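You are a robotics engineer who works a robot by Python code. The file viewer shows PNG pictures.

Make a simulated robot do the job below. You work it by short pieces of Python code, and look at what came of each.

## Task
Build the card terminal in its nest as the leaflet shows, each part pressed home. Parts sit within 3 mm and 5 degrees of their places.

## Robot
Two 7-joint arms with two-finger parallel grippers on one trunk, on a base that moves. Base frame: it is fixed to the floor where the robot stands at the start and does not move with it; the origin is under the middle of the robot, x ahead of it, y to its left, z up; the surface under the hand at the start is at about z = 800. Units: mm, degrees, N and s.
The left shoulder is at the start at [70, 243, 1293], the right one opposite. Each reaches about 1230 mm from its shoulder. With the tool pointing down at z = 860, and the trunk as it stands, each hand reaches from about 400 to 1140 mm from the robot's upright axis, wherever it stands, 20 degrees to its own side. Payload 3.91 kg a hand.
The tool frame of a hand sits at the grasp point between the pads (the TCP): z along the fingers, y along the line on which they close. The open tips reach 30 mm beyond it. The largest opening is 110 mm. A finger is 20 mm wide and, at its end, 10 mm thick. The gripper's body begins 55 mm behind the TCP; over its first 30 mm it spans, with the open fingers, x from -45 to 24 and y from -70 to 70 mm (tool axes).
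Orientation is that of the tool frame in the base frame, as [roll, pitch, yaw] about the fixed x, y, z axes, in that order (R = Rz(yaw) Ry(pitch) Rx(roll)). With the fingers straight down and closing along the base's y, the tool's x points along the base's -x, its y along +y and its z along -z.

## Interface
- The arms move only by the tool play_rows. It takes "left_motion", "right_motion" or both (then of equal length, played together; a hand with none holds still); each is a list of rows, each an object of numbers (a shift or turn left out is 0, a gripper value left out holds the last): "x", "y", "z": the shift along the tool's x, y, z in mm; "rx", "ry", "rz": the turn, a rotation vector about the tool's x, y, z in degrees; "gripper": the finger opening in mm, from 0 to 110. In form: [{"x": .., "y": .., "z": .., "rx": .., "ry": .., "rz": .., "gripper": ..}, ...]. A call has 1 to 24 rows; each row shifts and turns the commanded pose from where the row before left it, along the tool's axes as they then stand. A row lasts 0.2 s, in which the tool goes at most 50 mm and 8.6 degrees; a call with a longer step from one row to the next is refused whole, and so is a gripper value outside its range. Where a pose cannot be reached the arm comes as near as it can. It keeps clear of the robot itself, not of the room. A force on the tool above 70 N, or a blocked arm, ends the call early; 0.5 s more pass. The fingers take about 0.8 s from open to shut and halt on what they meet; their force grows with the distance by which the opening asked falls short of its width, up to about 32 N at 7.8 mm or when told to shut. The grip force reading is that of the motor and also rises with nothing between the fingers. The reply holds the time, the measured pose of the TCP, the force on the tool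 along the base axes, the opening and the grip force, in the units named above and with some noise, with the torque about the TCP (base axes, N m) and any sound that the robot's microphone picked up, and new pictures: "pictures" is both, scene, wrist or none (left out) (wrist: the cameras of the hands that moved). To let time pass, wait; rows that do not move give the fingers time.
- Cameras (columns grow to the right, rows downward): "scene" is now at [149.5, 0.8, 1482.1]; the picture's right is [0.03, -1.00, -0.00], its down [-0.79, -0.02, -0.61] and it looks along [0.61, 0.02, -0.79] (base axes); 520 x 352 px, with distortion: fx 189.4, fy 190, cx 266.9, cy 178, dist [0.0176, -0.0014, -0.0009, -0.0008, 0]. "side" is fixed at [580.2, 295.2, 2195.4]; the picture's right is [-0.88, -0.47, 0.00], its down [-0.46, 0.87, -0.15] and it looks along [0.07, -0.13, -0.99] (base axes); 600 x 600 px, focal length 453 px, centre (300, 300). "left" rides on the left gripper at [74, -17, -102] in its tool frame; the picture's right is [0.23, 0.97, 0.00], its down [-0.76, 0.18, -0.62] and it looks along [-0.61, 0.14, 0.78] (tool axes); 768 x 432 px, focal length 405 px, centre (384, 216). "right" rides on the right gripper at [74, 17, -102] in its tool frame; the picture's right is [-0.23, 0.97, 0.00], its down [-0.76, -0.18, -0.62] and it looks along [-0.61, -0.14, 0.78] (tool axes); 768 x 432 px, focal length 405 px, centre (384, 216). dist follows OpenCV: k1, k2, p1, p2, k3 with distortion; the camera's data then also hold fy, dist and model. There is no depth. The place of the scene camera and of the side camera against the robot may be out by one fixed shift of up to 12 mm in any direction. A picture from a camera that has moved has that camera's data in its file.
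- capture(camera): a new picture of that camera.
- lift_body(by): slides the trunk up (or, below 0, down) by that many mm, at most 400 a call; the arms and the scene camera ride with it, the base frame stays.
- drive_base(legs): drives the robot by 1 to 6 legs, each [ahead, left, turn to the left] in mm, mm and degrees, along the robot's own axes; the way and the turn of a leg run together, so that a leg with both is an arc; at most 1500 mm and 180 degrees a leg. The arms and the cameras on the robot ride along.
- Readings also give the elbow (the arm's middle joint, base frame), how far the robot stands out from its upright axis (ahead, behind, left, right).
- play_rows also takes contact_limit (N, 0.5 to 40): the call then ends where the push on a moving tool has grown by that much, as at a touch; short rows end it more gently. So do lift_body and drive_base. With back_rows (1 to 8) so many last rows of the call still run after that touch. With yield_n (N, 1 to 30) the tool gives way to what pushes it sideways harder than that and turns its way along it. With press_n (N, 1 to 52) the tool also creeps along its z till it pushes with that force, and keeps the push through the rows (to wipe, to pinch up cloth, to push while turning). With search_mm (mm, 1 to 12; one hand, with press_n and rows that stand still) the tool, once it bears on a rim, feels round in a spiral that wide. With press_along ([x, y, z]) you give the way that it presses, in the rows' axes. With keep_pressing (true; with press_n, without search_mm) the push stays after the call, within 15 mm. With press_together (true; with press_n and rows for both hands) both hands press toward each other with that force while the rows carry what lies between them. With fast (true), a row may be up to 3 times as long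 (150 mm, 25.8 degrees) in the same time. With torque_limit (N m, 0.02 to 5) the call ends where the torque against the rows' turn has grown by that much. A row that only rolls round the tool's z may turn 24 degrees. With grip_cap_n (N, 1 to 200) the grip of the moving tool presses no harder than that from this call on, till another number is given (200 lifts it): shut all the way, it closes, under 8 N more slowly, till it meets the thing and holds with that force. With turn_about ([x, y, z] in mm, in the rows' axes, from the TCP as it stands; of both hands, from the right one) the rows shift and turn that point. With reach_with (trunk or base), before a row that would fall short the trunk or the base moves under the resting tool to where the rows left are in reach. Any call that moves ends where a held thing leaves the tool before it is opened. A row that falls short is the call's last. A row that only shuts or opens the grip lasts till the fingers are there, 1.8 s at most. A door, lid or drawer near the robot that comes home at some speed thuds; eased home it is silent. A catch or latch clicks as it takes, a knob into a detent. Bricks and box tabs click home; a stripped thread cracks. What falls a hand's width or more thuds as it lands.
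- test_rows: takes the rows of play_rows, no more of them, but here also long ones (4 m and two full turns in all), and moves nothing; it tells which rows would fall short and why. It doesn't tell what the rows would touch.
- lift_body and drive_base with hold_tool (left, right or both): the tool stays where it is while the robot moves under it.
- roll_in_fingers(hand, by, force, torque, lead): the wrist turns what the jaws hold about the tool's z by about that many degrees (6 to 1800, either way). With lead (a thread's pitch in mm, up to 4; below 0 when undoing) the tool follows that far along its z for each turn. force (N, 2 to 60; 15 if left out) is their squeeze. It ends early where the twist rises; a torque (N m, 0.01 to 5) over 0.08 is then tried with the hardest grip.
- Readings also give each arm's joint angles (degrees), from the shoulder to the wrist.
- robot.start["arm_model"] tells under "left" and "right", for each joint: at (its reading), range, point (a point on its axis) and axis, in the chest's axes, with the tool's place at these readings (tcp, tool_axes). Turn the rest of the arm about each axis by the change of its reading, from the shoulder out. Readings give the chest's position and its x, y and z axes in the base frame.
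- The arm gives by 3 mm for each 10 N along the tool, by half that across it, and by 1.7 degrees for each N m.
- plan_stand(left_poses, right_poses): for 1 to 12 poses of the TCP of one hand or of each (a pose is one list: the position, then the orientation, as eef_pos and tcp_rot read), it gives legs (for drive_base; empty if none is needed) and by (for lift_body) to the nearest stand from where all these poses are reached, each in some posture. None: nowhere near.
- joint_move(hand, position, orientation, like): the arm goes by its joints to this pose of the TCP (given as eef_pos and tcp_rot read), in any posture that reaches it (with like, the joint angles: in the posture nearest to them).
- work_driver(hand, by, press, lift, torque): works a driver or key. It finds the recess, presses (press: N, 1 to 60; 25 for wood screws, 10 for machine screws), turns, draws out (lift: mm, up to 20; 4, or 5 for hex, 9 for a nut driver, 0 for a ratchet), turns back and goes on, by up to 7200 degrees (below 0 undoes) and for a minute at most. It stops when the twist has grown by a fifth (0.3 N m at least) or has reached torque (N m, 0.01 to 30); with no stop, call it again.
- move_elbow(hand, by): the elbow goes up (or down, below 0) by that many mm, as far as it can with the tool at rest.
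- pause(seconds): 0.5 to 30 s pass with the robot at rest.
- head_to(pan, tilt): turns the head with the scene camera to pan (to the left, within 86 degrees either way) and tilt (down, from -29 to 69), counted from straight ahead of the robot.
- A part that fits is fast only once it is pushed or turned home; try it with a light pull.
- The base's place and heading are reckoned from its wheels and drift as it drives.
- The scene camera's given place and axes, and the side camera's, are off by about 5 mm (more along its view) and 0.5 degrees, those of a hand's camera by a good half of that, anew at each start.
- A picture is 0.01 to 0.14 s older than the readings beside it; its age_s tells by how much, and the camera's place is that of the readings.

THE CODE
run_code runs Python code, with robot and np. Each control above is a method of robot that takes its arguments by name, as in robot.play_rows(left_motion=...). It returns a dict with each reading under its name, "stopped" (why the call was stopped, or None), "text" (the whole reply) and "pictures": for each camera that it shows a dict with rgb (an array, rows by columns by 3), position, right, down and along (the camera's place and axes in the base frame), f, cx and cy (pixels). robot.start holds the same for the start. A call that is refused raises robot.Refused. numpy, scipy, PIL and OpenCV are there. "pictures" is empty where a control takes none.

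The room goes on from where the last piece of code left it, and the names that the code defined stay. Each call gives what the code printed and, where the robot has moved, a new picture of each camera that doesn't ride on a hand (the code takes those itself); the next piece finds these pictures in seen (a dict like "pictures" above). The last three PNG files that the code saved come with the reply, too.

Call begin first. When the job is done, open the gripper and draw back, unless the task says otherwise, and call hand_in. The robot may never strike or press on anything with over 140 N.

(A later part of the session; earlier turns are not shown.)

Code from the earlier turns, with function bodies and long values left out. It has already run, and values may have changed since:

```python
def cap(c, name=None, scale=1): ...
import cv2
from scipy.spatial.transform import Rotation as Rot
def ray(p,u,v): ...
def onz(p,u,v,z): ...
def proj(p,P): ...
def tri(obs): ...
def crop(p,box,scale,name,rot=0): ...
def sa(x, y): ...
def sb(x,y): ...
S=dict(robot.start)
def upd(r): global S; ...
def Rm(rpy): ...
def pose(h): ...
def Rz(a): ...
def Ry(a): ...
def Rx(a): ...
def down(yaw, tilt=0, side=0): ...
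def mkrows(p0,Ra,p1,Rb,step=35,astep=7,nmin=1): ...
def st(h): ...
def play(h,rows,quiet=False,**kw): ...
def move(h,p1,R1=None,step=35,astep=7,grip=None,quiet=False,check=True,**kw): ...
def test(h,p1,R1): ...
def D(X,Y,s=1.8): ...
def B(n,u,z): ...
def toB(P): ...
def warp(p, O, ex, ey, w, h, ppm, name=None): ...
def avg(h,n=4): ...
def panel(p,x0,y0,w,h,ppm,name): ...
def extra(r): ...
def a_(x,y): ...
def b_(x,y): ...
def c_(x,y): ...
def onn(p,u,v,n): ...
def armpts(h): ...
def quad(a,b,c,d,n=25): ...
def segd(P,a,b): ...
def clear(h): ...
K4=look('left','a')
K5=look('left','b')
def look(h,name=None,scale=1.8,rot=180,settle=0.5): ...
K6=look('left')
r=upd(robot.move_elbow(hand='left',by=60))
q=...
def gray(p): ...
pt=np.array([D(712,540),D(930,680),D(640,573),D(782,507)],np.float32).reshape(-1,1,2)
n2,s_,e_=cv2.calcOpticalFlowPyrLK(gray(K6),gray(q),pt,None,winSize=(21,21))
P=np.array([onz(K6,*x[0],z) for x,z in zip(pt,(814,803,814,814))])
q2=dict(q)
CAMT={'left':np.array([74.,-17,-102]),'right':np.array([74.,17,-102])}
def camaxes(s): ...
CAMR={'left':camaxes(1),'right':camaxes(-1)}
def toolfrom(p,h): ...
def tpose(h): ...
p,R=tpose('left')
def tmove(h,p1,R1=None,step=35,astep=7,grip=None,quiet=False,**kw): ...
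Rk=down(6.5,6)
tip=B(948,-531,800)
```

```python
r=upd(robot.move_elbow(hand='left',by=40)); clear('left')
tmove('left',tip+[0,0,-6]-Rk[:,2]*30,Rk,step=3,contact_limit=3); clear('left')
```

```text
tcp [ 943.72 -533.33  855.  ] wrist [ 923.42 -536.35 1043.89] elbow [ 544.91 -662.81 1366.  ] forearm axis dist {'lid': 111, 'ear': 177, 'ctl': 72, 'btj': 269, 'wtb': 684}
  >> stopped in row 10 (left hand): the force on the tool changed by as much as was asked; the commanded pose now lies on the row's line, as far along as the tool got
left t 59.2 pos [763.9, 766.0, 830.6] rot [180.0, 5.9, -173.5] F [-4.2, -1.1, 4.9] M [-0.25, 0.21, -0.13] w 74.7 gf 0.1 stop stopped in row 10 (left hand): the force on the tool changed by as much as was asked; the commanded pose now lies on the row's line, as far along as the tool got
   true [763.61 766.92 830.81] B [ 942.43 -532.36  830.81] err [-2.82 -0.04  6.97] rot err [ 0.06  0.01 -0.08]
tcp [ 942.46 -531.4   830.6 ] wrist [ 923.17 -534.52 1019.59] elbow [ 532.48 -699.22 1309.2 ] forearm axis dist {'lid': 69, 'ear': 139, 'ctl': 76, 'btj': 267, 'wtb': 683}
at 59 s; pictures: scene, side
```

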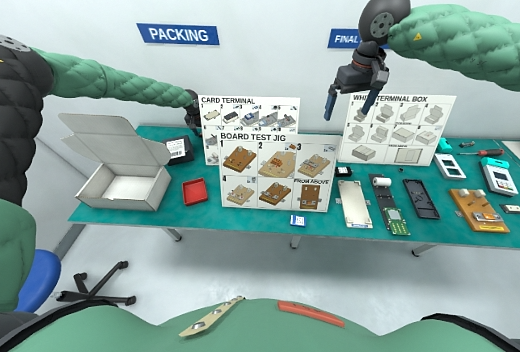

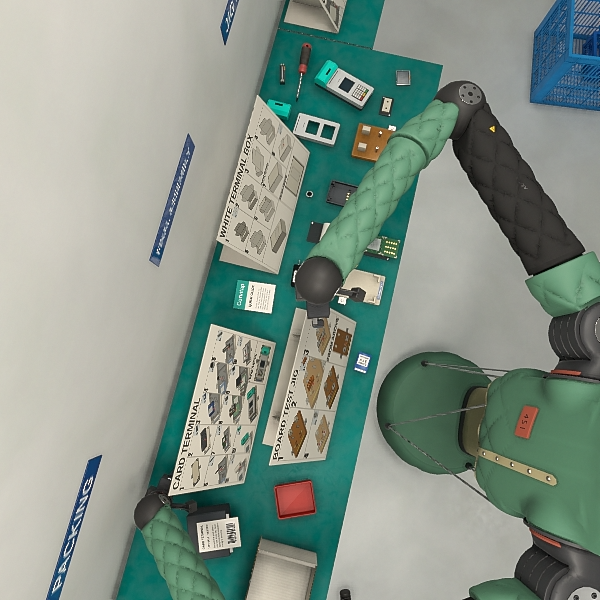

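```python
play('left',[dict(z=-2.5)])
r=upd(robot.move_elbow(hand='left',by=70)); clear('left'); st('left')
play('left',[dict(gripper=0)],grip_cap_n=18); clear('left')
K8=look('left','a'); st('left')
```

```text
left t 60.4 pos [764.8, 766.9, 834.5] rot [180.0, 6.0, -173.5] F [-0.2, 0.1, 0.2] M [0.0, 0.01, 0.0] w 74.7 gf 0.0 stop None
tcp [ 943.05 -531.66  834.6 ] wrist [ 923.44 -534.82 1023.56] elbow [ 550.59 -661.94 1355.2 ] forearm axis dist {'lid': 101, 'ear': 166, 'ctl': 73, 'btj': 264, 'wtb': 683}
left t 61.6 pos [764.4, 766.4, 834.6] rot [180.0, 6.0, -173.5] F [0.8, 0.2, 0.5] M [0.02, 0.02, 0.0] w 74.7 gf 0.1 stop None
left t 63.4 pos [765.0, 765.9, 834.8] rot [180.0, 5.9, -173.5] F [0.1, -0.8, 0.3] M [0.02, -0.05, 0.03] w 47.1 gf 15.6 stop None
tcp [ 943.49 -531.01  834.8 ] wrist [ 924.2  -534.12 1023.79] elbow [ 549.29 -662.1  1354.6 ] forearm axis dist {'lid': 101, 'ear': 166, 'ctl': 73, 'btj': 264, 'wtb': 683}
left t 63.9 pos [765.0, 765.9, 834.9] rot [-179.9, 5.9, -173.5] F [-0.2, 0.0, 1.4] M [-0.03, -0.01, 0.02] w 47.1 gf 15.5 stop None
at 64 s; pictures: scene, side, a.png
```

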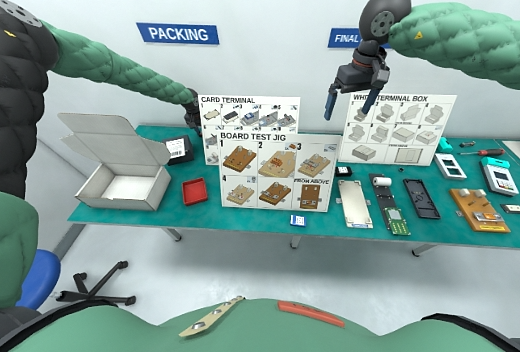

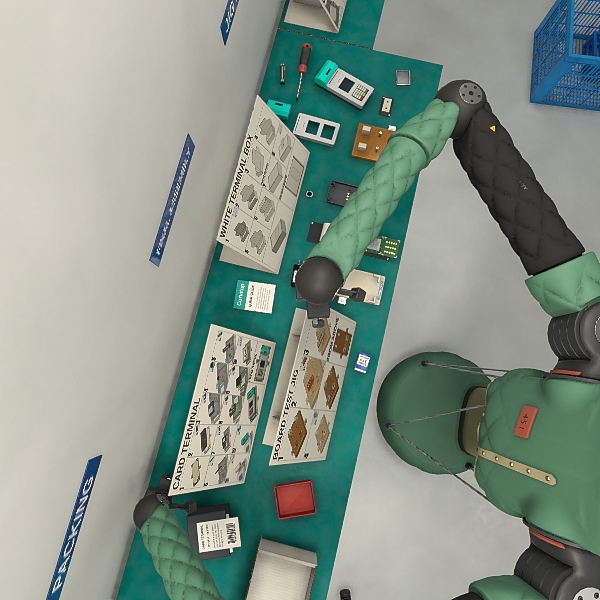

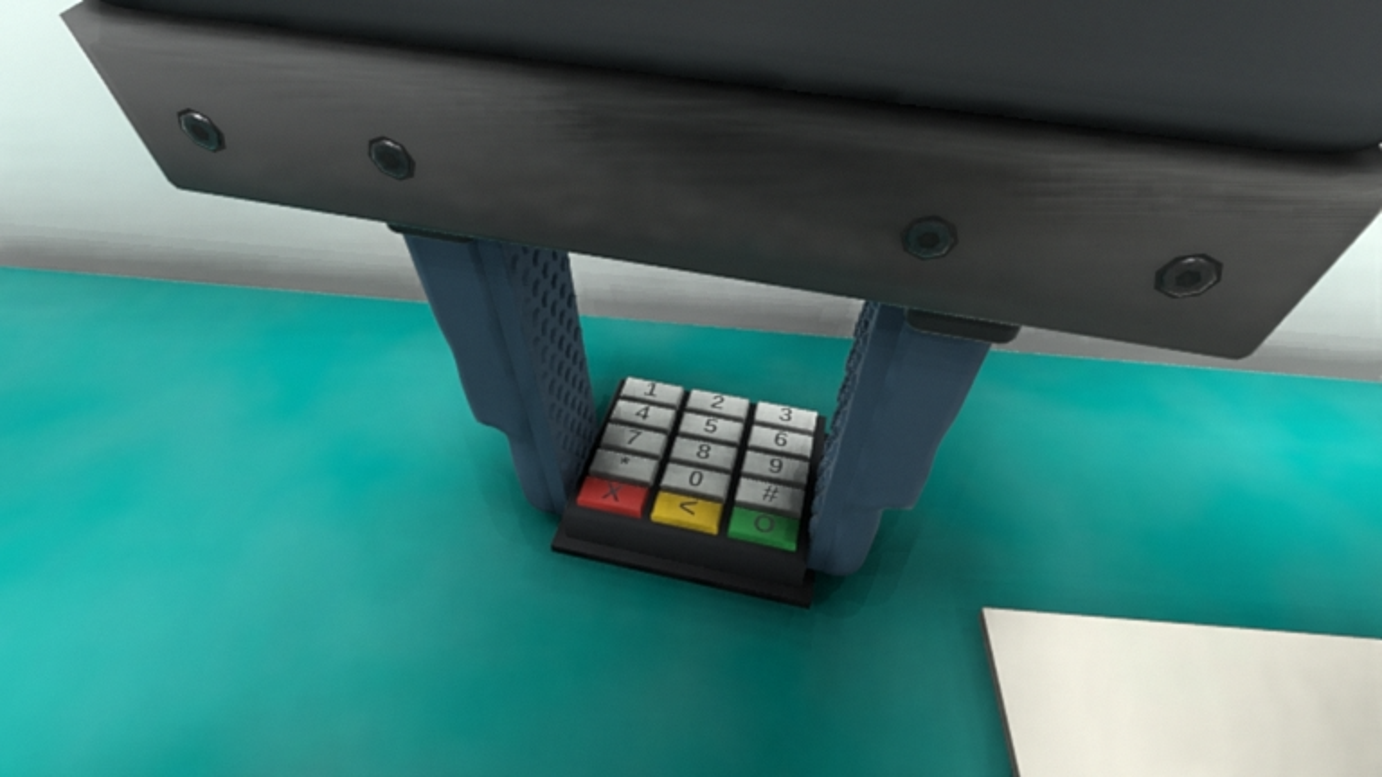

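```python
p,R=pose('left'); kp_z=tpose('left')[0][2]; print(kp_z)
move('left',p+[0,0,40],step=12); clear('left')
move('left',B(935,-572,940),step=20); clear('left')
move('left',B(925,-580,1220),step=30); clear('left')
K9=look('left','a')
```

```text
834.5035692610986
left t 65.1 pos [766.0, 767.3, 874.5] rot [-179.9, 5.9, -173.5] F [-0.6, 0.0, -1.8] M [-0.02, -0.01, 0.01] w 47.1 gf 16.0 stop None
tcp [ 944.83 -532.09  874.5 ] wrist [ 925.6  -535.53 1063.49] elbow [ 533.72 -687.34 1356.8 ] forearm axis dist {'lid': 109, 'ear': 178, 'ctl': 73, 'btj': 277, 'wtb': 683}
  >> stopped in row 4 (left hand): the held thing left the tool; the commanded pose is now the measured one
left t 66.2 pos [754.2, 785.5, 906.5] rot [-179.7, 5.9, -173.5] F [-0.8, -0.2, 0.4] M [0.0, -0.01, -0.03] w 27.5 gf 0.1 stop stopped in row 4 (left hand): the held thing left the tool; the commanded pose is now the measured one
tcp [ 938.38 -552.8   906.5 ] wrist [ 919.25 -556.89 1095.49] elbow [ 507.05 -729.31 1351.6 ] forearm axis dist {'lid': 107, 'ear': 180, 'ctl': 95, 'btj': 299, 'wtb': 705}
left t 69.7 pos [735.8, 805.8, 1219.6] rot [-179.7, 5.9, -173.5] F [-0.1, -0.1, 0.8] M [0.04, -0.02, 0.03] w 0.1 gf 1.9 stop None
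tcp [ 926.14 -577.32 1219.6 ] wrist [ 907.02 -581.41 1408.59] elbow [ 433.27 -778.45 1454.4 ] forearm axis dist {'lid': 305, 'ear': 390, 'ctl': 360, 'btj': 461, 'wtb': 805}
at 70 s; pictures: scene, side, a.png
```

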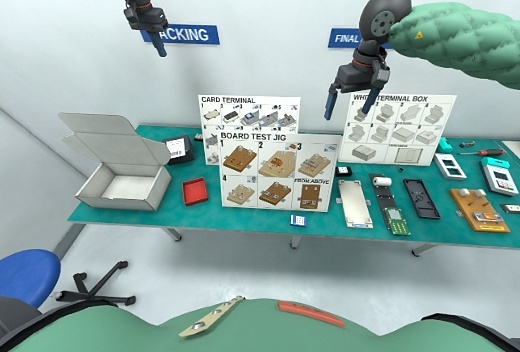

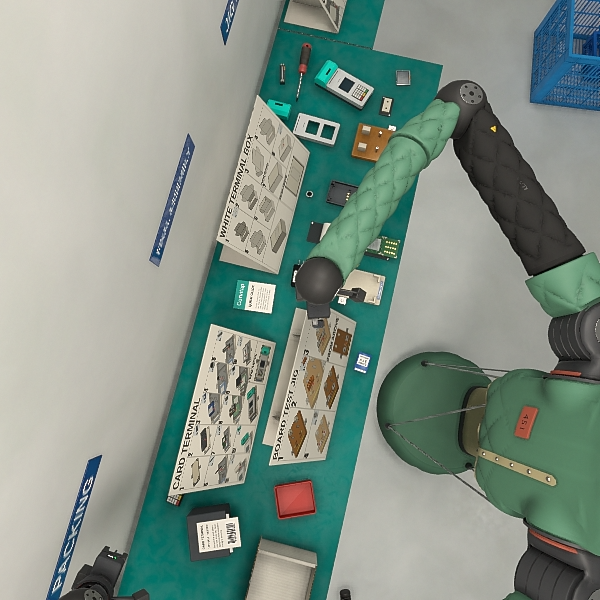

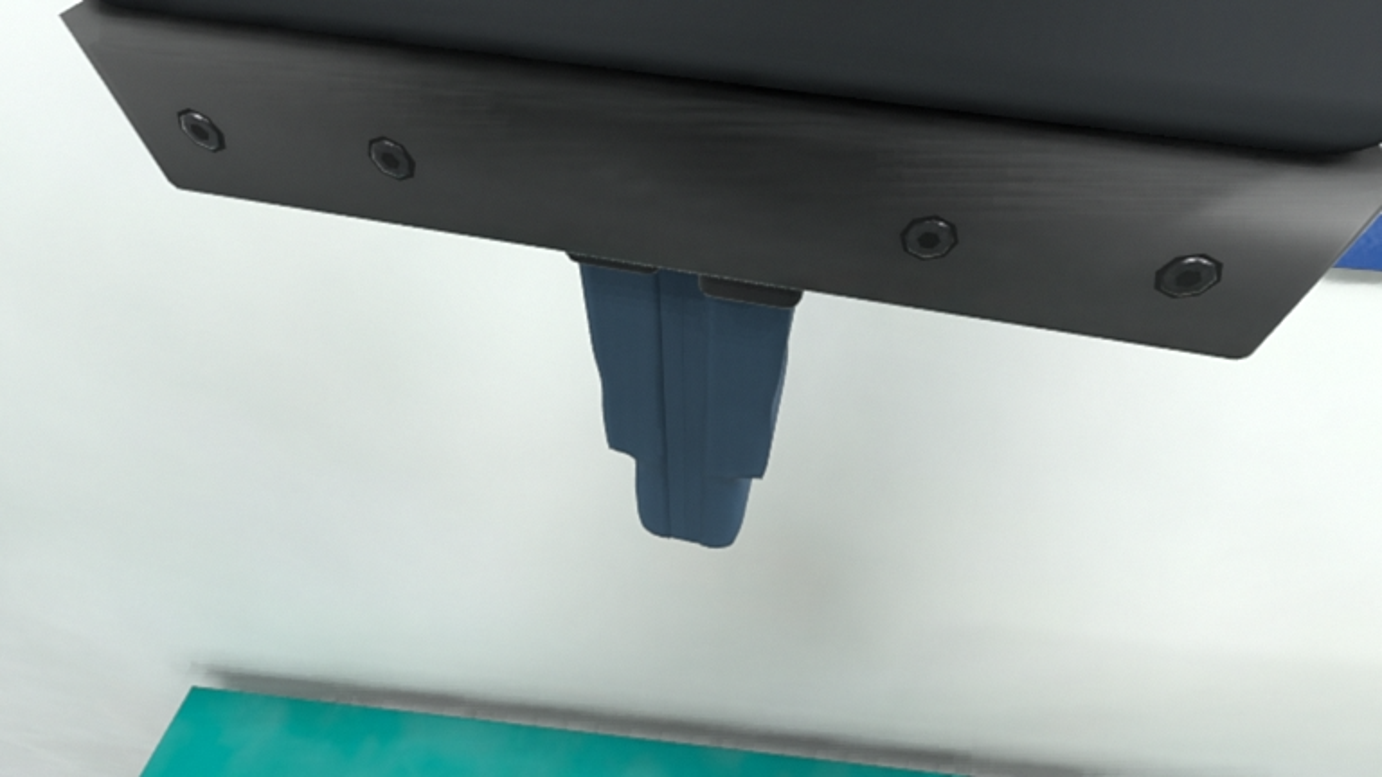

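```python
class Stop(Exception): pass
def play(h,rows,quiet=False,**kw):
    r=upd(robot.play_rows(**{h+'_motion':rows},**kw))
    extra(r)
    if not quiet: st(h)
    if r['stopped'] and 'as much as was asked' not in r['stopped'] and not any(k in kw for k in('search_mm','press_n')):
        st(h); raise Stop(r['stopped'])
    return r
play('left',[dict(gripper=80)])
move('left',B(890,-580,1050),down(10,-10),step=30); clear('left')
K10=look('left','a')
crop(K8,(270,70,500,260),6,'b',180)
```

```text
left t 71.4 pos [736.0, 805.8, 1219.9] rot [-179.6, 5.8, -173.6] F [-0.2, -0.4, -0.2] M [0.0, -0.04, 0.0] w 79.7 gf 0.0 stop None
left t 73.6 pos [698.6, 802.9, 1049.1] rot [179.8, -9.6, -169.8] F [0.6, 0.8, -0.2] M [0.01, -0.02, -0.05] w 79.7 gf 0.1 stop None
tcp [ 889.53 -584.57 1049.1 ] wrist [ 921.02 -580.89 1236.44] elbow [ 469.6 -769.1 1393.9] forearm axis dist {'lid': 188, 'ear': 269, 'ctl': 204, 'btj': 368, 'wtb': 748}
at 74 s; pictures: scene, side, a.png, b.png
```

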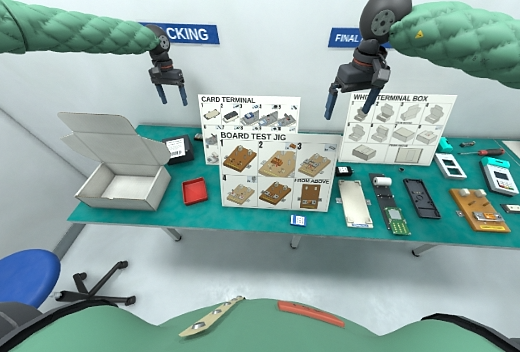

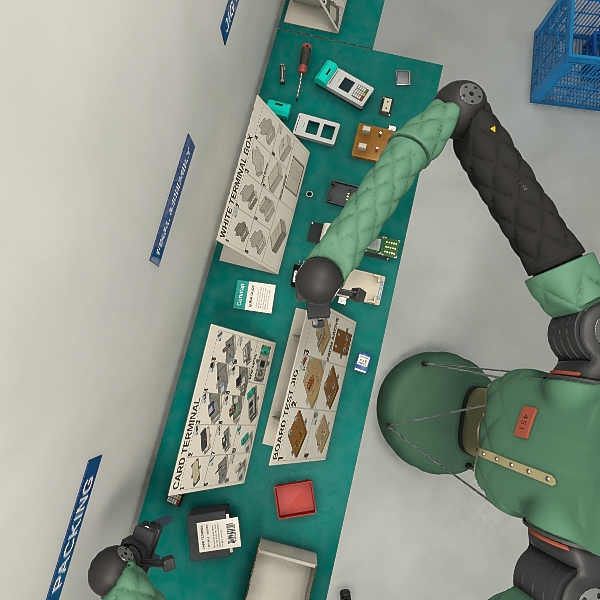

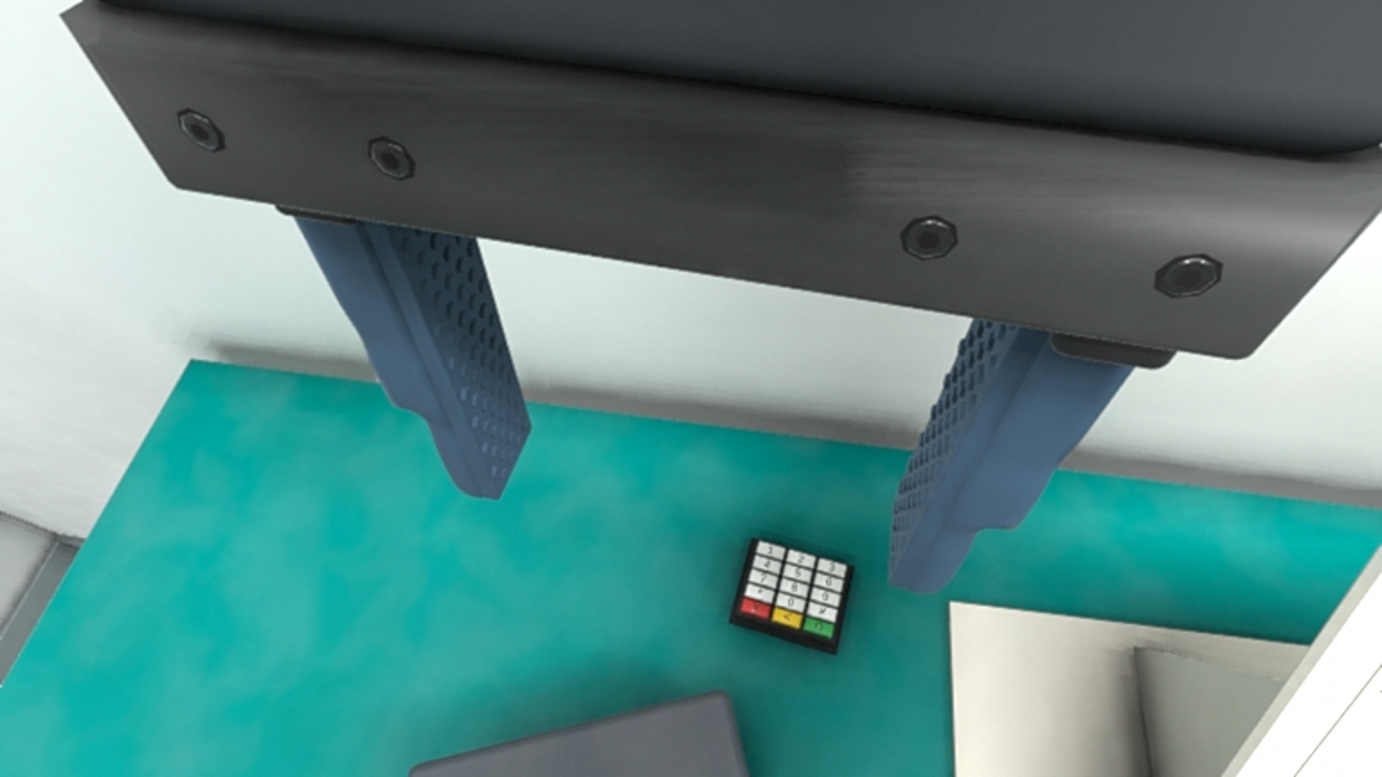

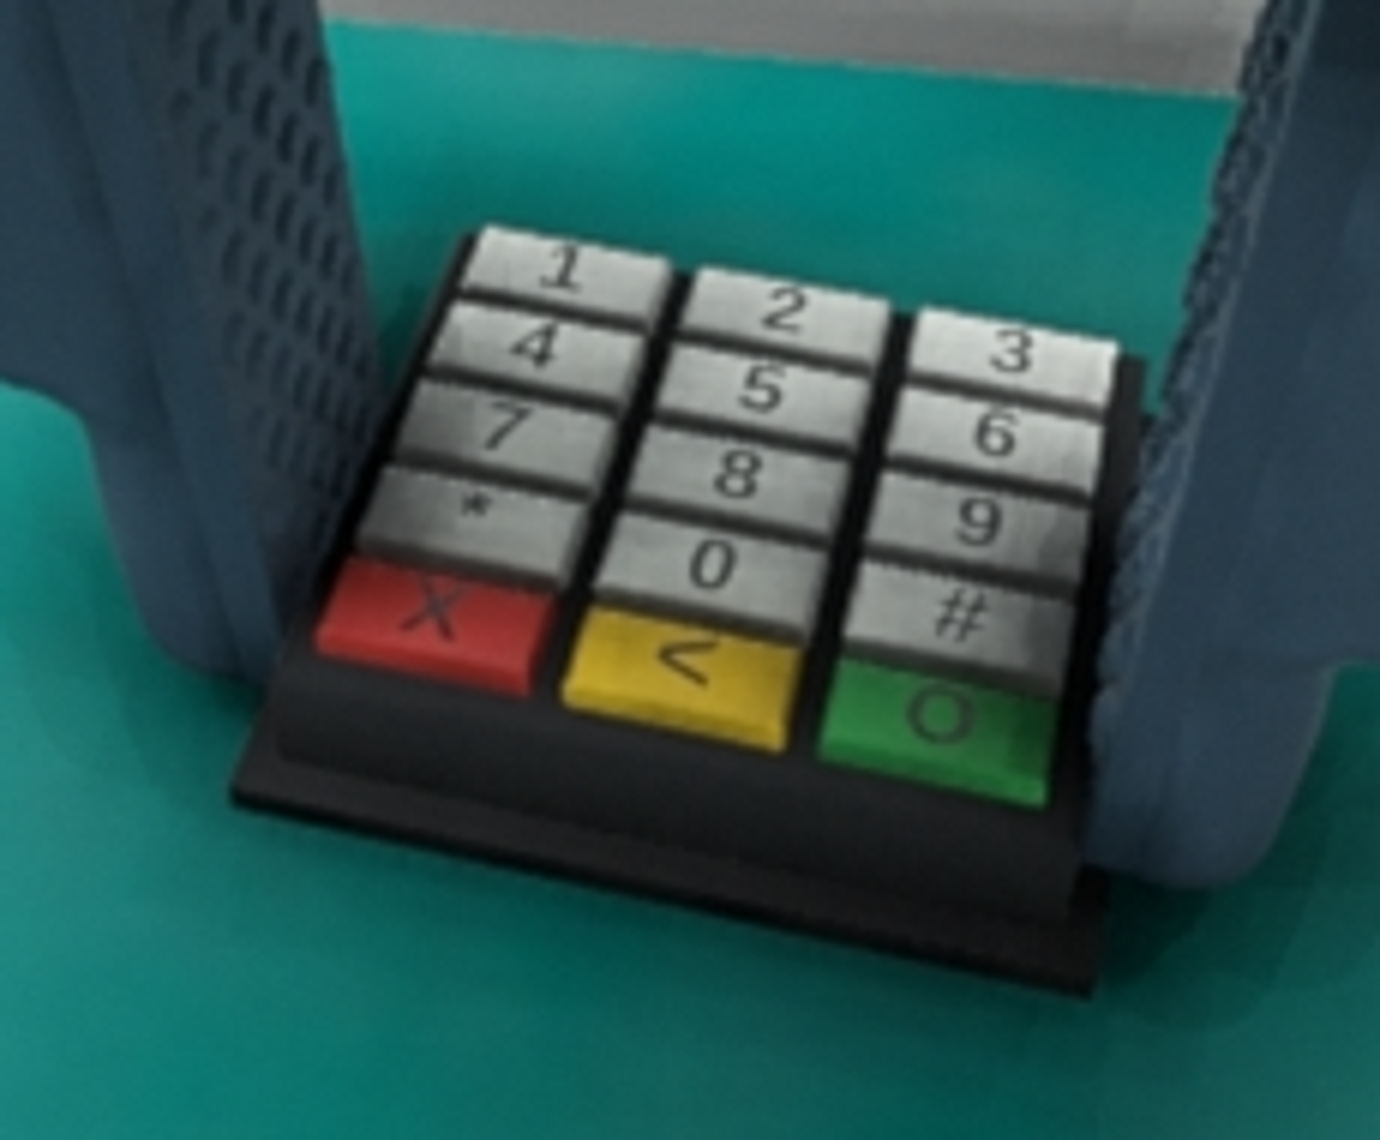

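```python
a=onz(K10,*D(729,622),800); b=onz(K10,*D(836,656),800); c=onz(K10,*D(795,587),813)
print(toB(a),toB(b),toB(c),np.degrees(np.arctan2(*(b-a)[[1,0]]))+90)
print('printer corner',toB(onz(K10,*D(723,691),884)))
r=upd(robot.move_elbow(hand='left',by=40))
move('left',B(915,-560,960),down(6,0),step=25); 
r=upd(robot.move_elbow(hand='left',by=50)); clear('left')
tmove('left',np.array([c[0],c[1],880]),down(5,0),step=20); clear('left')
K11=look('left','a')
```

```text
[ 906.31 -579.61  800.  ] [ 896.75 -528.33  800.  ] [ 923.34 -549.98  813.  ] 5.09579138027631
printer corner [ 865.39 -577.77  884.  ]
left t 76.3 pos [726.9, 786.0, 960.3] rot [179.9, -0.3, -174.0] F [-0.4, 0.1, -0.3] M [-0.03, -0.02, -0.03] w 79.7 gf 0.1 stop None
tcp [ 912.71 -560.52  960.1 ] wrist [ 913.63 -560.02 1150.1 ] elbow [ 498.06 -733.18 1400.9 ] forearm axis dist {'lid': 149, 'ear': 222, 'ctl': 124, 'btj': 318, 'wtb': 712}
left t 78.9 pos [742.5, 780.2, 882.1] rot [179.9, 0.0, -175.0] F [0.0, -0.9, 0.3] M [-0.01, 0.05, 0.01] w 79.7 gf 0.1 stop None
   true [743.31 779.69 882.02] B [ 926.32 -550.15  882.02] err [2.82 0.97 2.02] rot err [ 0.11 -0.14 -0.07]
tcp [ 925.68 -550.86  882.1 ] wrist [ 925.62 -550.53 1072.1 ] elbow [ 505.57 -734.4  1302.9 ] forearm axis dist {'lid': 78, 'ear': 152, 'ctl': 87, 'btj': 290, 'wtb': 698}
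at 79 s; pictures: scene, side, a.png
```

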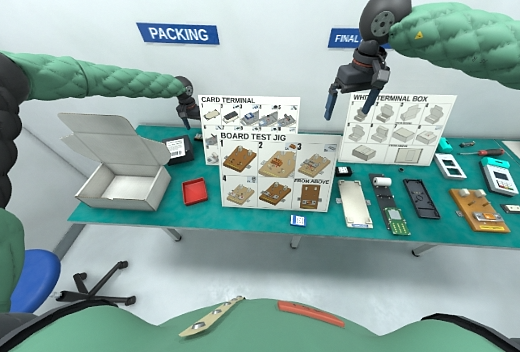

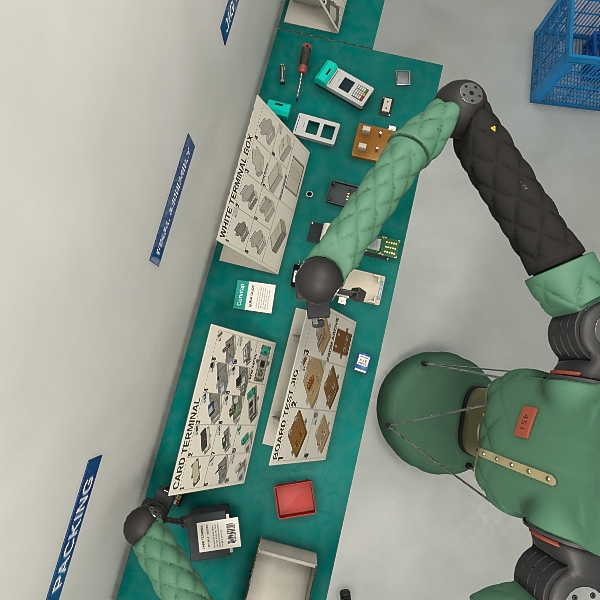

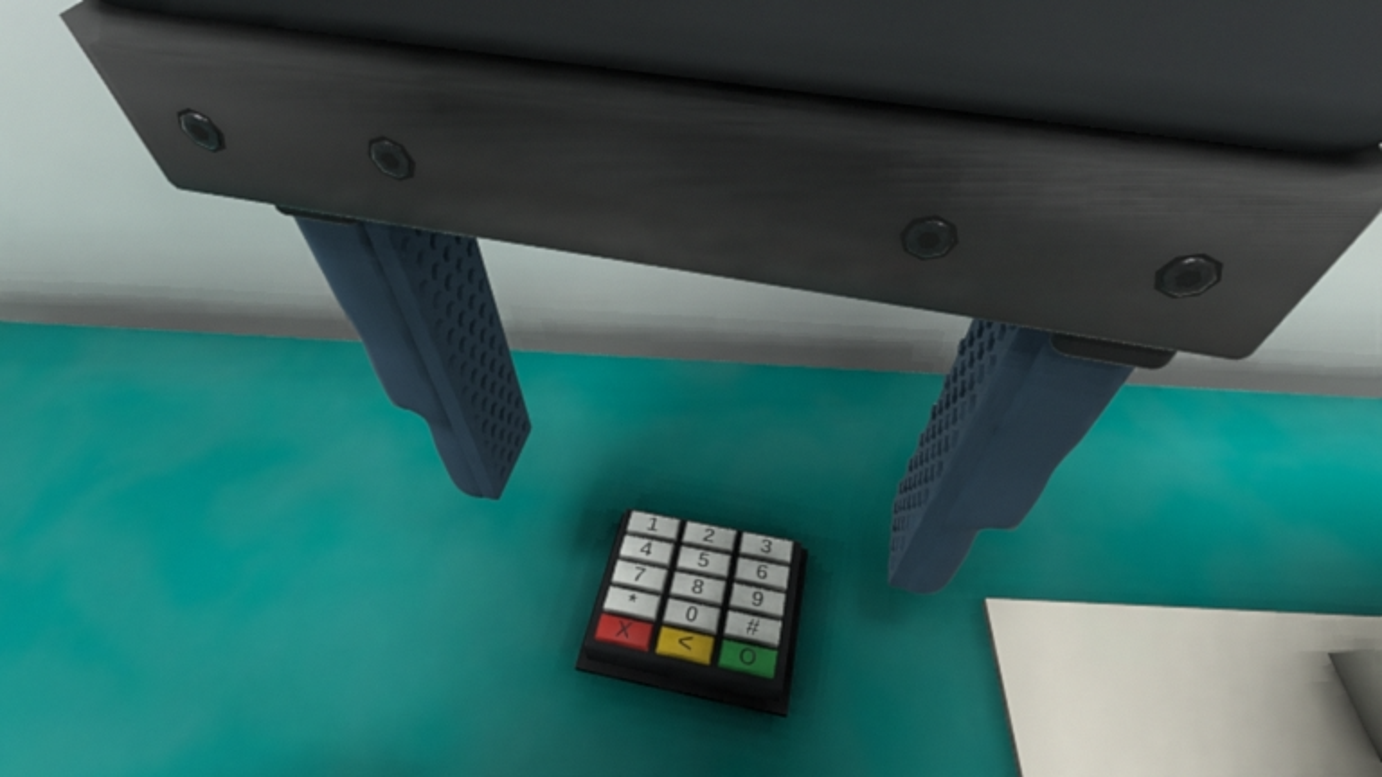

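```python
a=onz(K11,*D(575,669),800); b=onz(K11,*D(787,715),800); c=onz(K11,*D(697,587),813)
hd=np.degrees(np.arctan2(*(b-a)[[1,0]]))+90
print(toB(a),toB(b),toB(c),hd)
Rk=down(hd,0)
def elb(h,z):
    by=z-S[h+'_elbow'][2]
    if by>8: upd(robot.move_elbow(hand=h,by=float(by)))
elb('left',1385); clear('left')
tmove('left',np.array([c[0],c[1],850]),Rk,step=20); clear('left')
elb('left',1370)
tmove('left',np.array([c[0],c[1],836]),Rk,step=20); clear('left')
elb('left',1360)
tmove('left',np.array([c[0],c[1],832.3]),Rk,step=20); clear('left')
K12=look('left','a')
```

```text
[ 907.03 -578.01  800.  ] [ 898.49 -526.27  800.  ] [ 923.87 -548.61  813.  ] 6.294188651518624
tcp [ 923.13 -550.64  881.7 ] wrist [ 923.07 -550.31 1071.7 ] elbow [ 534.1  -680.17 1380.6 ] forearm axis dist {'lid': 120, 'ear': 188, 'ctl': 86, 'btj': 287, 'wtb': 698}
left t 81.6 pos [743.3, 778.6, 847.4] rot [-179.9, -0.1, -173.6] F [0.3, 0.2, -0.4] M [0.01, -0.06, 0.0] w 79.7 gf 0.0 stop None
   true [743.2  778.2  848.05] B [ 925.82 -548.74  848.05] err [ 1.84  0.65 -1.95] rot err [-0.07 -0.07  0.02]
tcp [ 926.02 -549.1   847.4 ] wrist [ 926.4  -549.37 1037.4 ] elbow [ 531.74 -691.02 1338.9 ] forearm axis dist {'lid': 89, 'ear': 158, 'ctl': 87, 'btj': 279, 'wtb': 698}
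left t 83.3 pos [740.3, 778.5, 833.4] rot [-179.9, -0.1, -173.6] F [-0.6, 0.1, 0.2] M [-0.01, 0.0, 0.02] w 79.7 gf 0.0 stop None
   true [740.89 778.05 833.76] B [ 923.55 -549.22  833.76] err [-0.47  0.5  -2.24] rot err [-0.08 -0.07  0.06]
tcp [ 923.1  -549.81  833.4 ] wrist [ 923.48 -550.09 1023.4 ] elbow [ 539.47 -677.11 1349.  ] forearm axis dist {'lid': 91, 'ear': 157, 'ctl': 88, 'btj': 274, 'wtb': 698}
left t 84.6 pos [740.8, 778.3, 833.8] rot [-179.9, -0.1, -173.6] F [0.5, 0.0, 0.4] M [0.04, 0.04, 0.02] w 79.7 gf 0.0 stop None
   true [741.2  778.54 833.49] B [ 923.98 -549.61  833.49] err [-0.16  0.99  1.19] rot err [ 0.01  0.01 -0.07]
tcp [ 923.53 -549.49  833.8 ] wrist [ 923.91 -549.76 1023.8 ] elbow [ 545.02 -668.39 1349.9 ] forearm axis dist {'lid': 94, 'ear': 160, 'ctl': 87, 'btj': 273, 'wtb': 698}
at 85 s; pictures: scene, side, a.png
```

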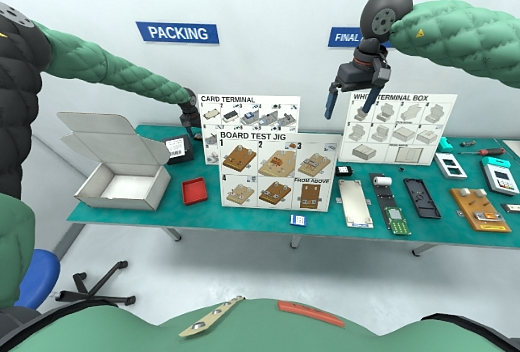

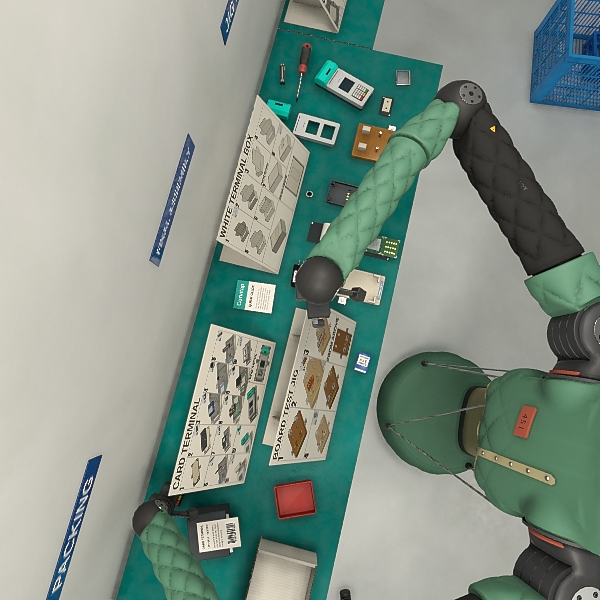

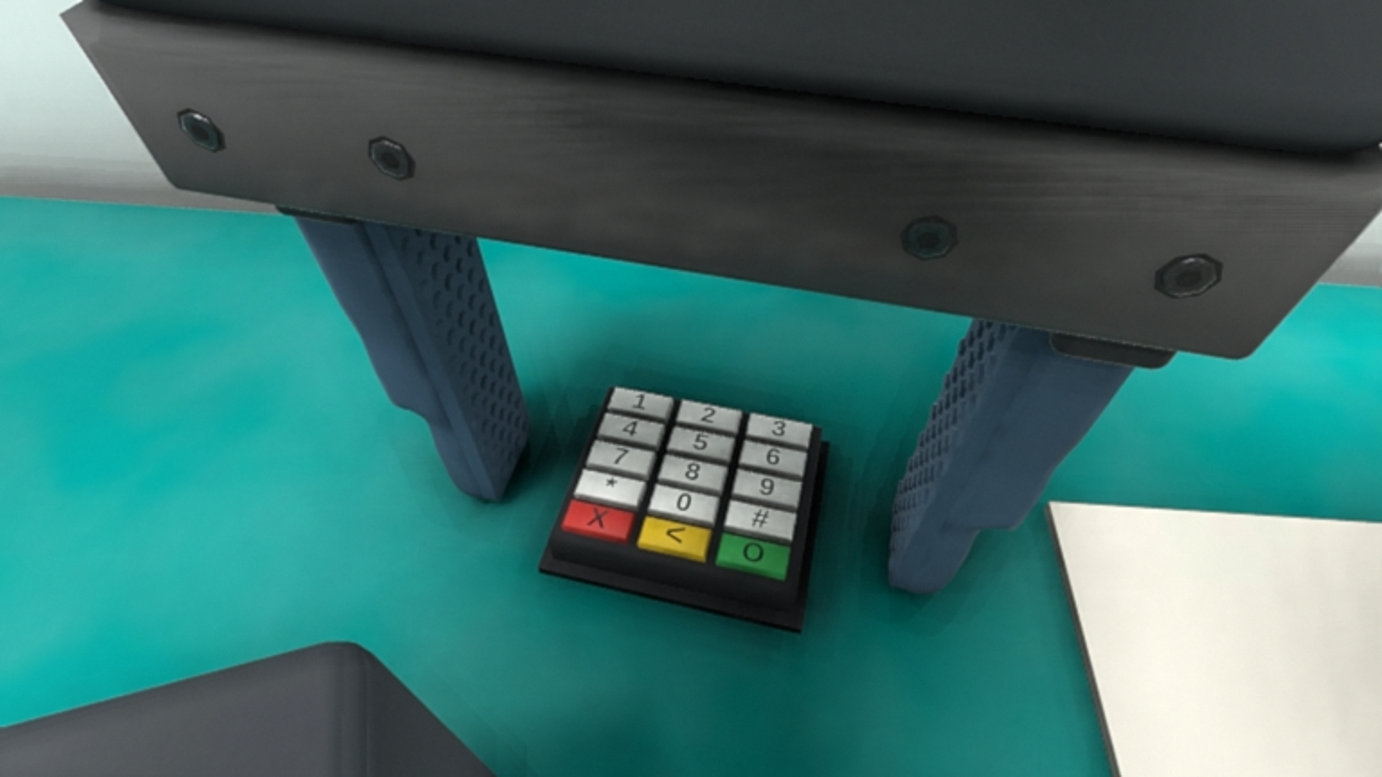

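```python
def track(p,q,pts,win=21):
    pt=np.array(pts,np.float32).reshape(-1,1,2)
    n2,s_,e_=cv2.calcOpticalFlowPyrLK(gray(p),gray(q),pt,None,winSize=(win,win),maxLevel=3)
    return (n2-pt).reshape(-1,2)
play('left',[dict(z=1.5)]); print(tpose('left')[0])
play('left',[dict(gripper=0)],grip_cap_n=15); clear('left')
G0=look('left','a'); print(tpose('left')[0])
kp=[D(650,400),D(785,425),D(610,510),D(762,545)]
play('left',[dict(z=-3),dict(z=-3)])
for i in range(4):
    G1=look('left','b',settle=1); print(S['left_grip_width'],S['left_grip_force'],track(G0,G1,kp).round(1).tolist())
clear('left')
```

```text
left t 86.4 pos [738.9, 778.7, 832.9] rot [-179.9, -0.1, -173.6] F [0.2, 1.1, 0.4] M [-0.02, 0.02, 0.0] w 79.7 gf 0.0 stop None
[738.94 778.38 832.85]
left t 88.7 pos [738.7, 779.0, 833.3] rot [-179.8, -0.2, -173.6] F [0.3, 0.1, -0.1] M [0.04, 0.01, 0.01] w 52.0 gf 15.2 stop None
tcp [ 921.7  -550.73  833.3 ] wrist [ 922.46 -551.28 1023.3 ] elbow [ 537.36 -679.57 1339.  ] forearm axis dist {'lid': 85, 'ear': 152, 'ctl': 89, 'btj': 274, 'wtb': 700}
[738.98 777.89 832.12]
left t 90.1 pos [738.4, 778.6, 838.2] rot [-179.7, -0.2, -173.6] F [0.4, 0.5, -0.6] M [0.01, -0.01, 0.01] w 52.0 gf 15.2 stop None
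52.0 15.7 [[-0.10000000149011612, 0.0], [-0.10000000149011612, 0.0], [0.0, -0.10000000149011612], [-0.0, -0.20000000298023224]]
52.0 15.6 [[-0.10000000149011612, 0.0], [-0.10000000149011612, 0.0], [0.0, -0.10000000149011612], [-0.0, -0.20000000298023224]]
52.0 15.6 [[-0.10000000149011612, 0.0], [-0.10000000149011612, 0.0], [0.0, -0.10000000149011612], [0.0, -0.10000000149011612]]
52.0 15.1 [[0.0, -0.0], [0.10000000149011612, 0.0], [0.0, 0.20000000298023224], [0.10000000149011612, 0.10000000149011612]]
tcp [ 922.31 -549.93  838.5 ] wrist [ 923.67 -550.05 1028.5 ] elbow [ 534.3  -687.18 1335.3 ] forearm axis dist {'lid': 84, 'ear': 152, 'ctl': 88, 'btj': 276, 'wtb': 698}
at 94 s; pictures: scene, side, a.png, b.png
```

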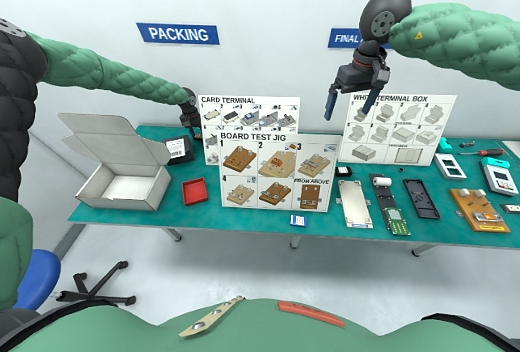

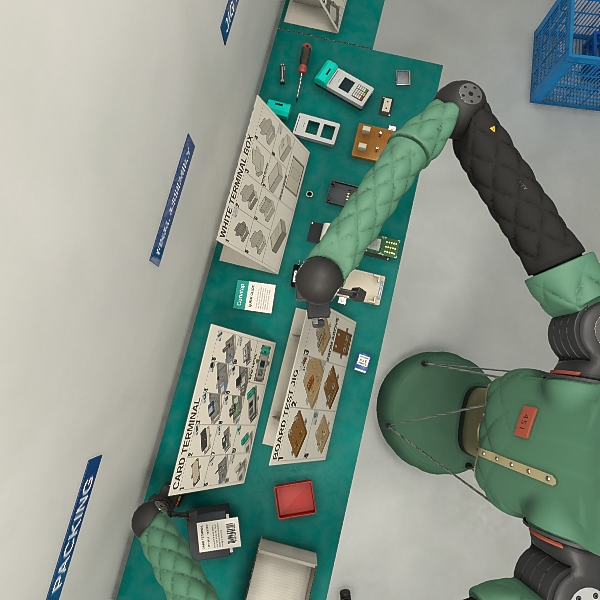

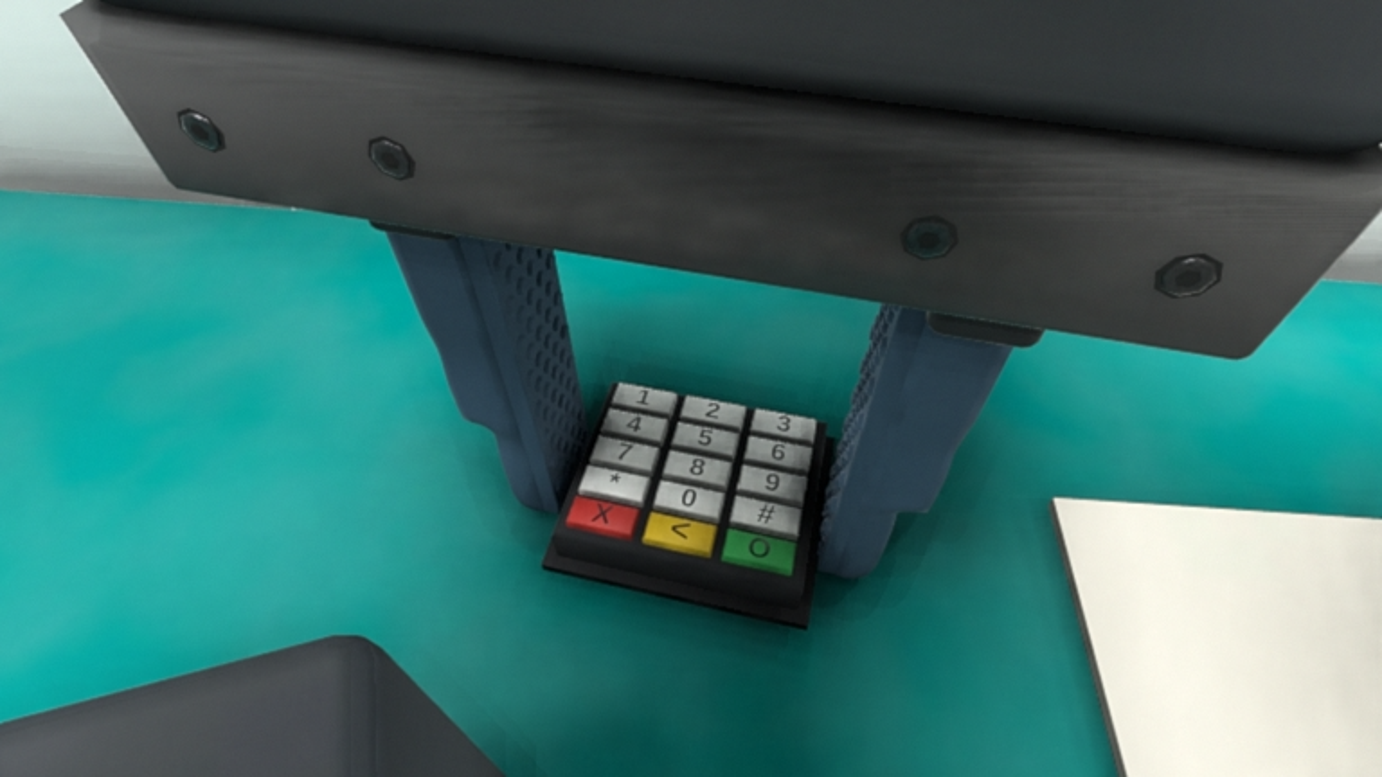

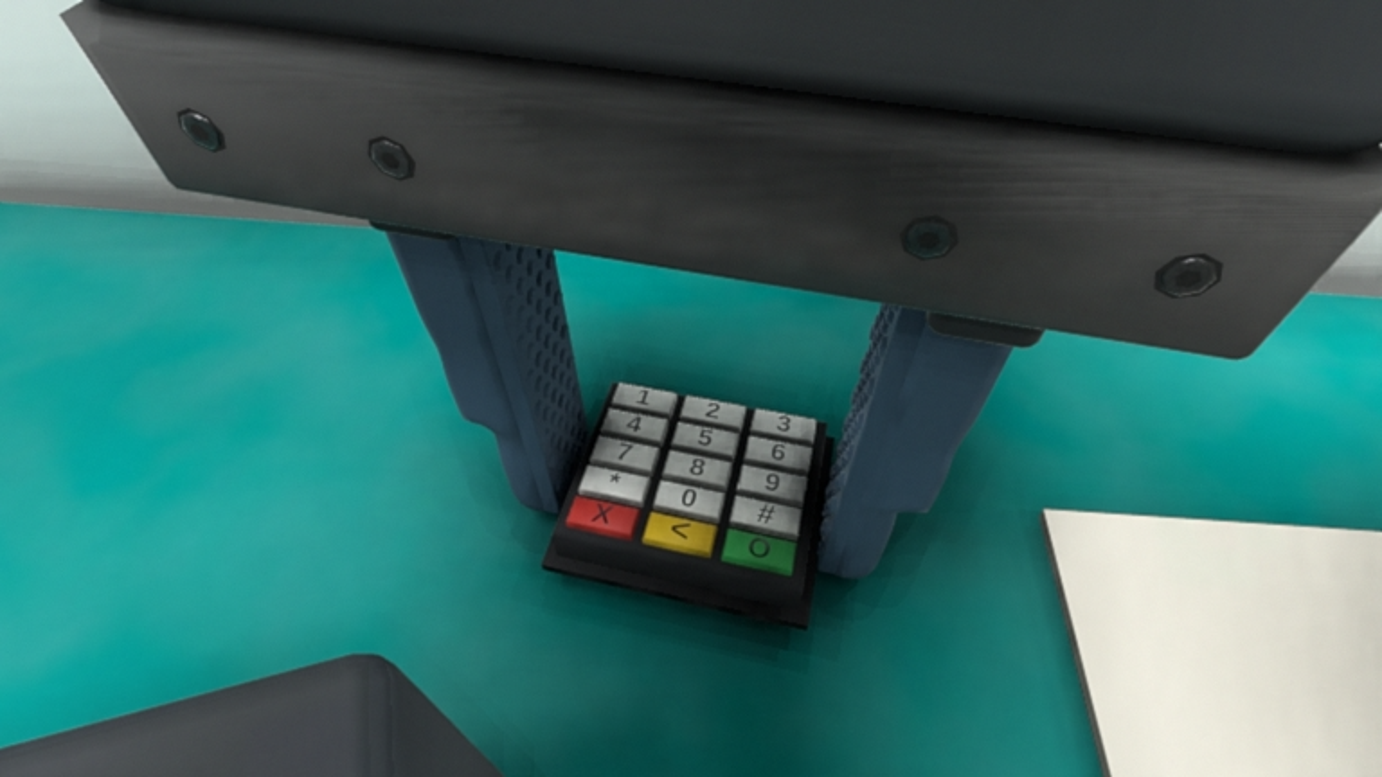

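```python
elb('left',1365)
play('left',[dict(z=2)]*4,contact_limit=2); print(tpose('left')[0])
play('left',[dict(gripper=62)])
elb('left',1360)
play('left',[dict(z=1.5)]*4,contact_limit=2); print(tpose('left')[0]); clear('left')
```

```text
>> stopped in row 4 (left hand): the force on the tool changed by as much as was asked; the commanded pose now lies on the row's line, as far along as the tool got
left t 96.3 pos [738.0, 777.8, 831.1] rot [-179.8, -0.3, -173.5] F [-0.1, 0.1, 0.2] M [0.02, 0.01, 0.02] w 52.0 gf 15.6 stop stopped in row 4 (left hand): the force on the tool changed by as much as was asked; the commanded pose now lies on the row's line, as far along as the tool got
[737.91 777.96 832.13]
left t 97.0 pos [738.2, 777.7, 831.4] rot [-179.8, -0.3, -173.5] F [-0.2, -0.5, -0.1] M [0.02, 0.04, 0.01] w 62.3 gf 0.1 stop None
  >> stopped in row 3 (left hand): the force on the tool changed by as much as was asked; the commanded pose now lies on the row's line, as far along as the tool got
left t 99.1 pos [739.8, 778.5, 829.3] rot [-179.8, -0.4, -173.7] F [0.6, -0.1, 0.7] M [0.04, -0.01, -0.02] w 62.3 gf 0.0 stop stopped in row 3 (left hand): the force on the tool changed by as much as was asked; the commanded pose now lies on the row's line, as far along as the tool got
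[739.45 779.23 829.22]
tcp [ 922.62 -549.95  829.3 ] wrist [ 924.04 -550.39 1019.29] elbow [ 542.84 -671.7  1344.1 ] forearm axis dist {'lid': 89, 'ear': 155, 'ctl': 88, 'btj': 272, 'wtb': 699}
at 99 s; pictures: scene, side
```

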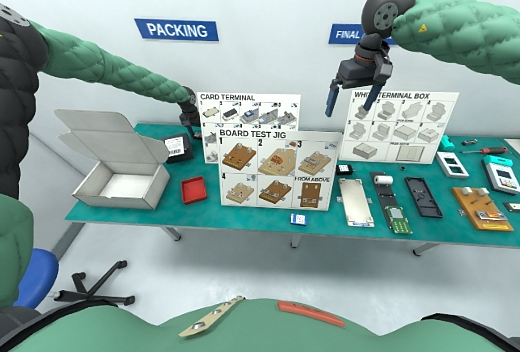

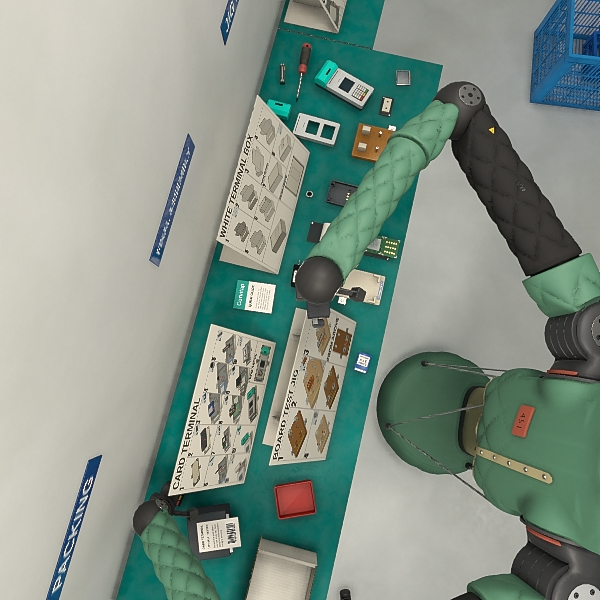

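```python
play('left',[dict(z=-0.4)])
play('left',[dict(gripper=0)],grip_cap_n=18); clear('left')
G0=look('left','a'); print(tpose('left')[0])
kp=[D(650,385),D(785,410),D(610,495),D(762,530)]
play('left',[dict(z=-4),dict(z=-4)])
elb('left',1370)
play('left',[dict(y=12),dict(y=-12),dict(x=-12),dict(x=12),dict(z=-10),dict(z=10)])
G1=look('left','b',settle=1); print(S['left_grip_width'],S['left_grip_force'],track(G0,G1,kp).round(1).tolist())
clear('left')
```

```text
left t 99.8 pos [739.3, 779.0, 829.3] rot [-179.9, -0.2, -173.6] F [0.1, 0.0, 0.4] M [0.04, 0.01, 0.03] w 62.3 gf 0.1 stop None
left t 100.9 pos [739.8, 778.8, 829.7] rot [179.9, -0.3, -173.5] F [-0.2, 0.1, -0.1] M [-0.02, -0.02, 0.01] w 52.2 gf 18.8 stop None
tcp [ 922.7  -550.24  829.7 ] wrist [ 923.63 -549.75 1019.7 ] elbow [ 538.62 -680.36 1342.  ] forearm axis dist {'lid': 86, 'ear': 153, 'ctl': 88, 'btj': 273, 'wtb': 698}
[740.22 777.25 830.61]
left t 102.3 pos [737.4, 776.2, 837.1] rot [179.8, -0.4, -173.6] F [-0.2, 0.6, -0.5] M [-0.01, -0.02, 0.0] w 52.2 gf 19.2 stop None
left t 104.8 pos [740.4, 777.6, 838.0] rot [179.7, -0.4, -173.6] F [-0.3, -0.1, -0.2] M [0.02, -0.02, -0.02] w 52.2 gf 18.9 stop None
52.2 18.8 [[-0.10000000149011612, 0.10000000149011612], [-0.10000000149011612, 0.10000000149011612], [-0.0, 0.0], [0.10000000149011612, 0.20000000298023224]]
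tcp [ 921.47 -549.55  839.5 ] wrist [ 922.62 -548.35 1029.49] elbow [ 529.58 -704.08 1318.3 ] forearm axis dist {'lid': 74, 'ear': 144, 'ctl': 87, 'btj': 277, 'wtb': 697}
at 106 s; pictures: scene, side, a.png, b.png
```

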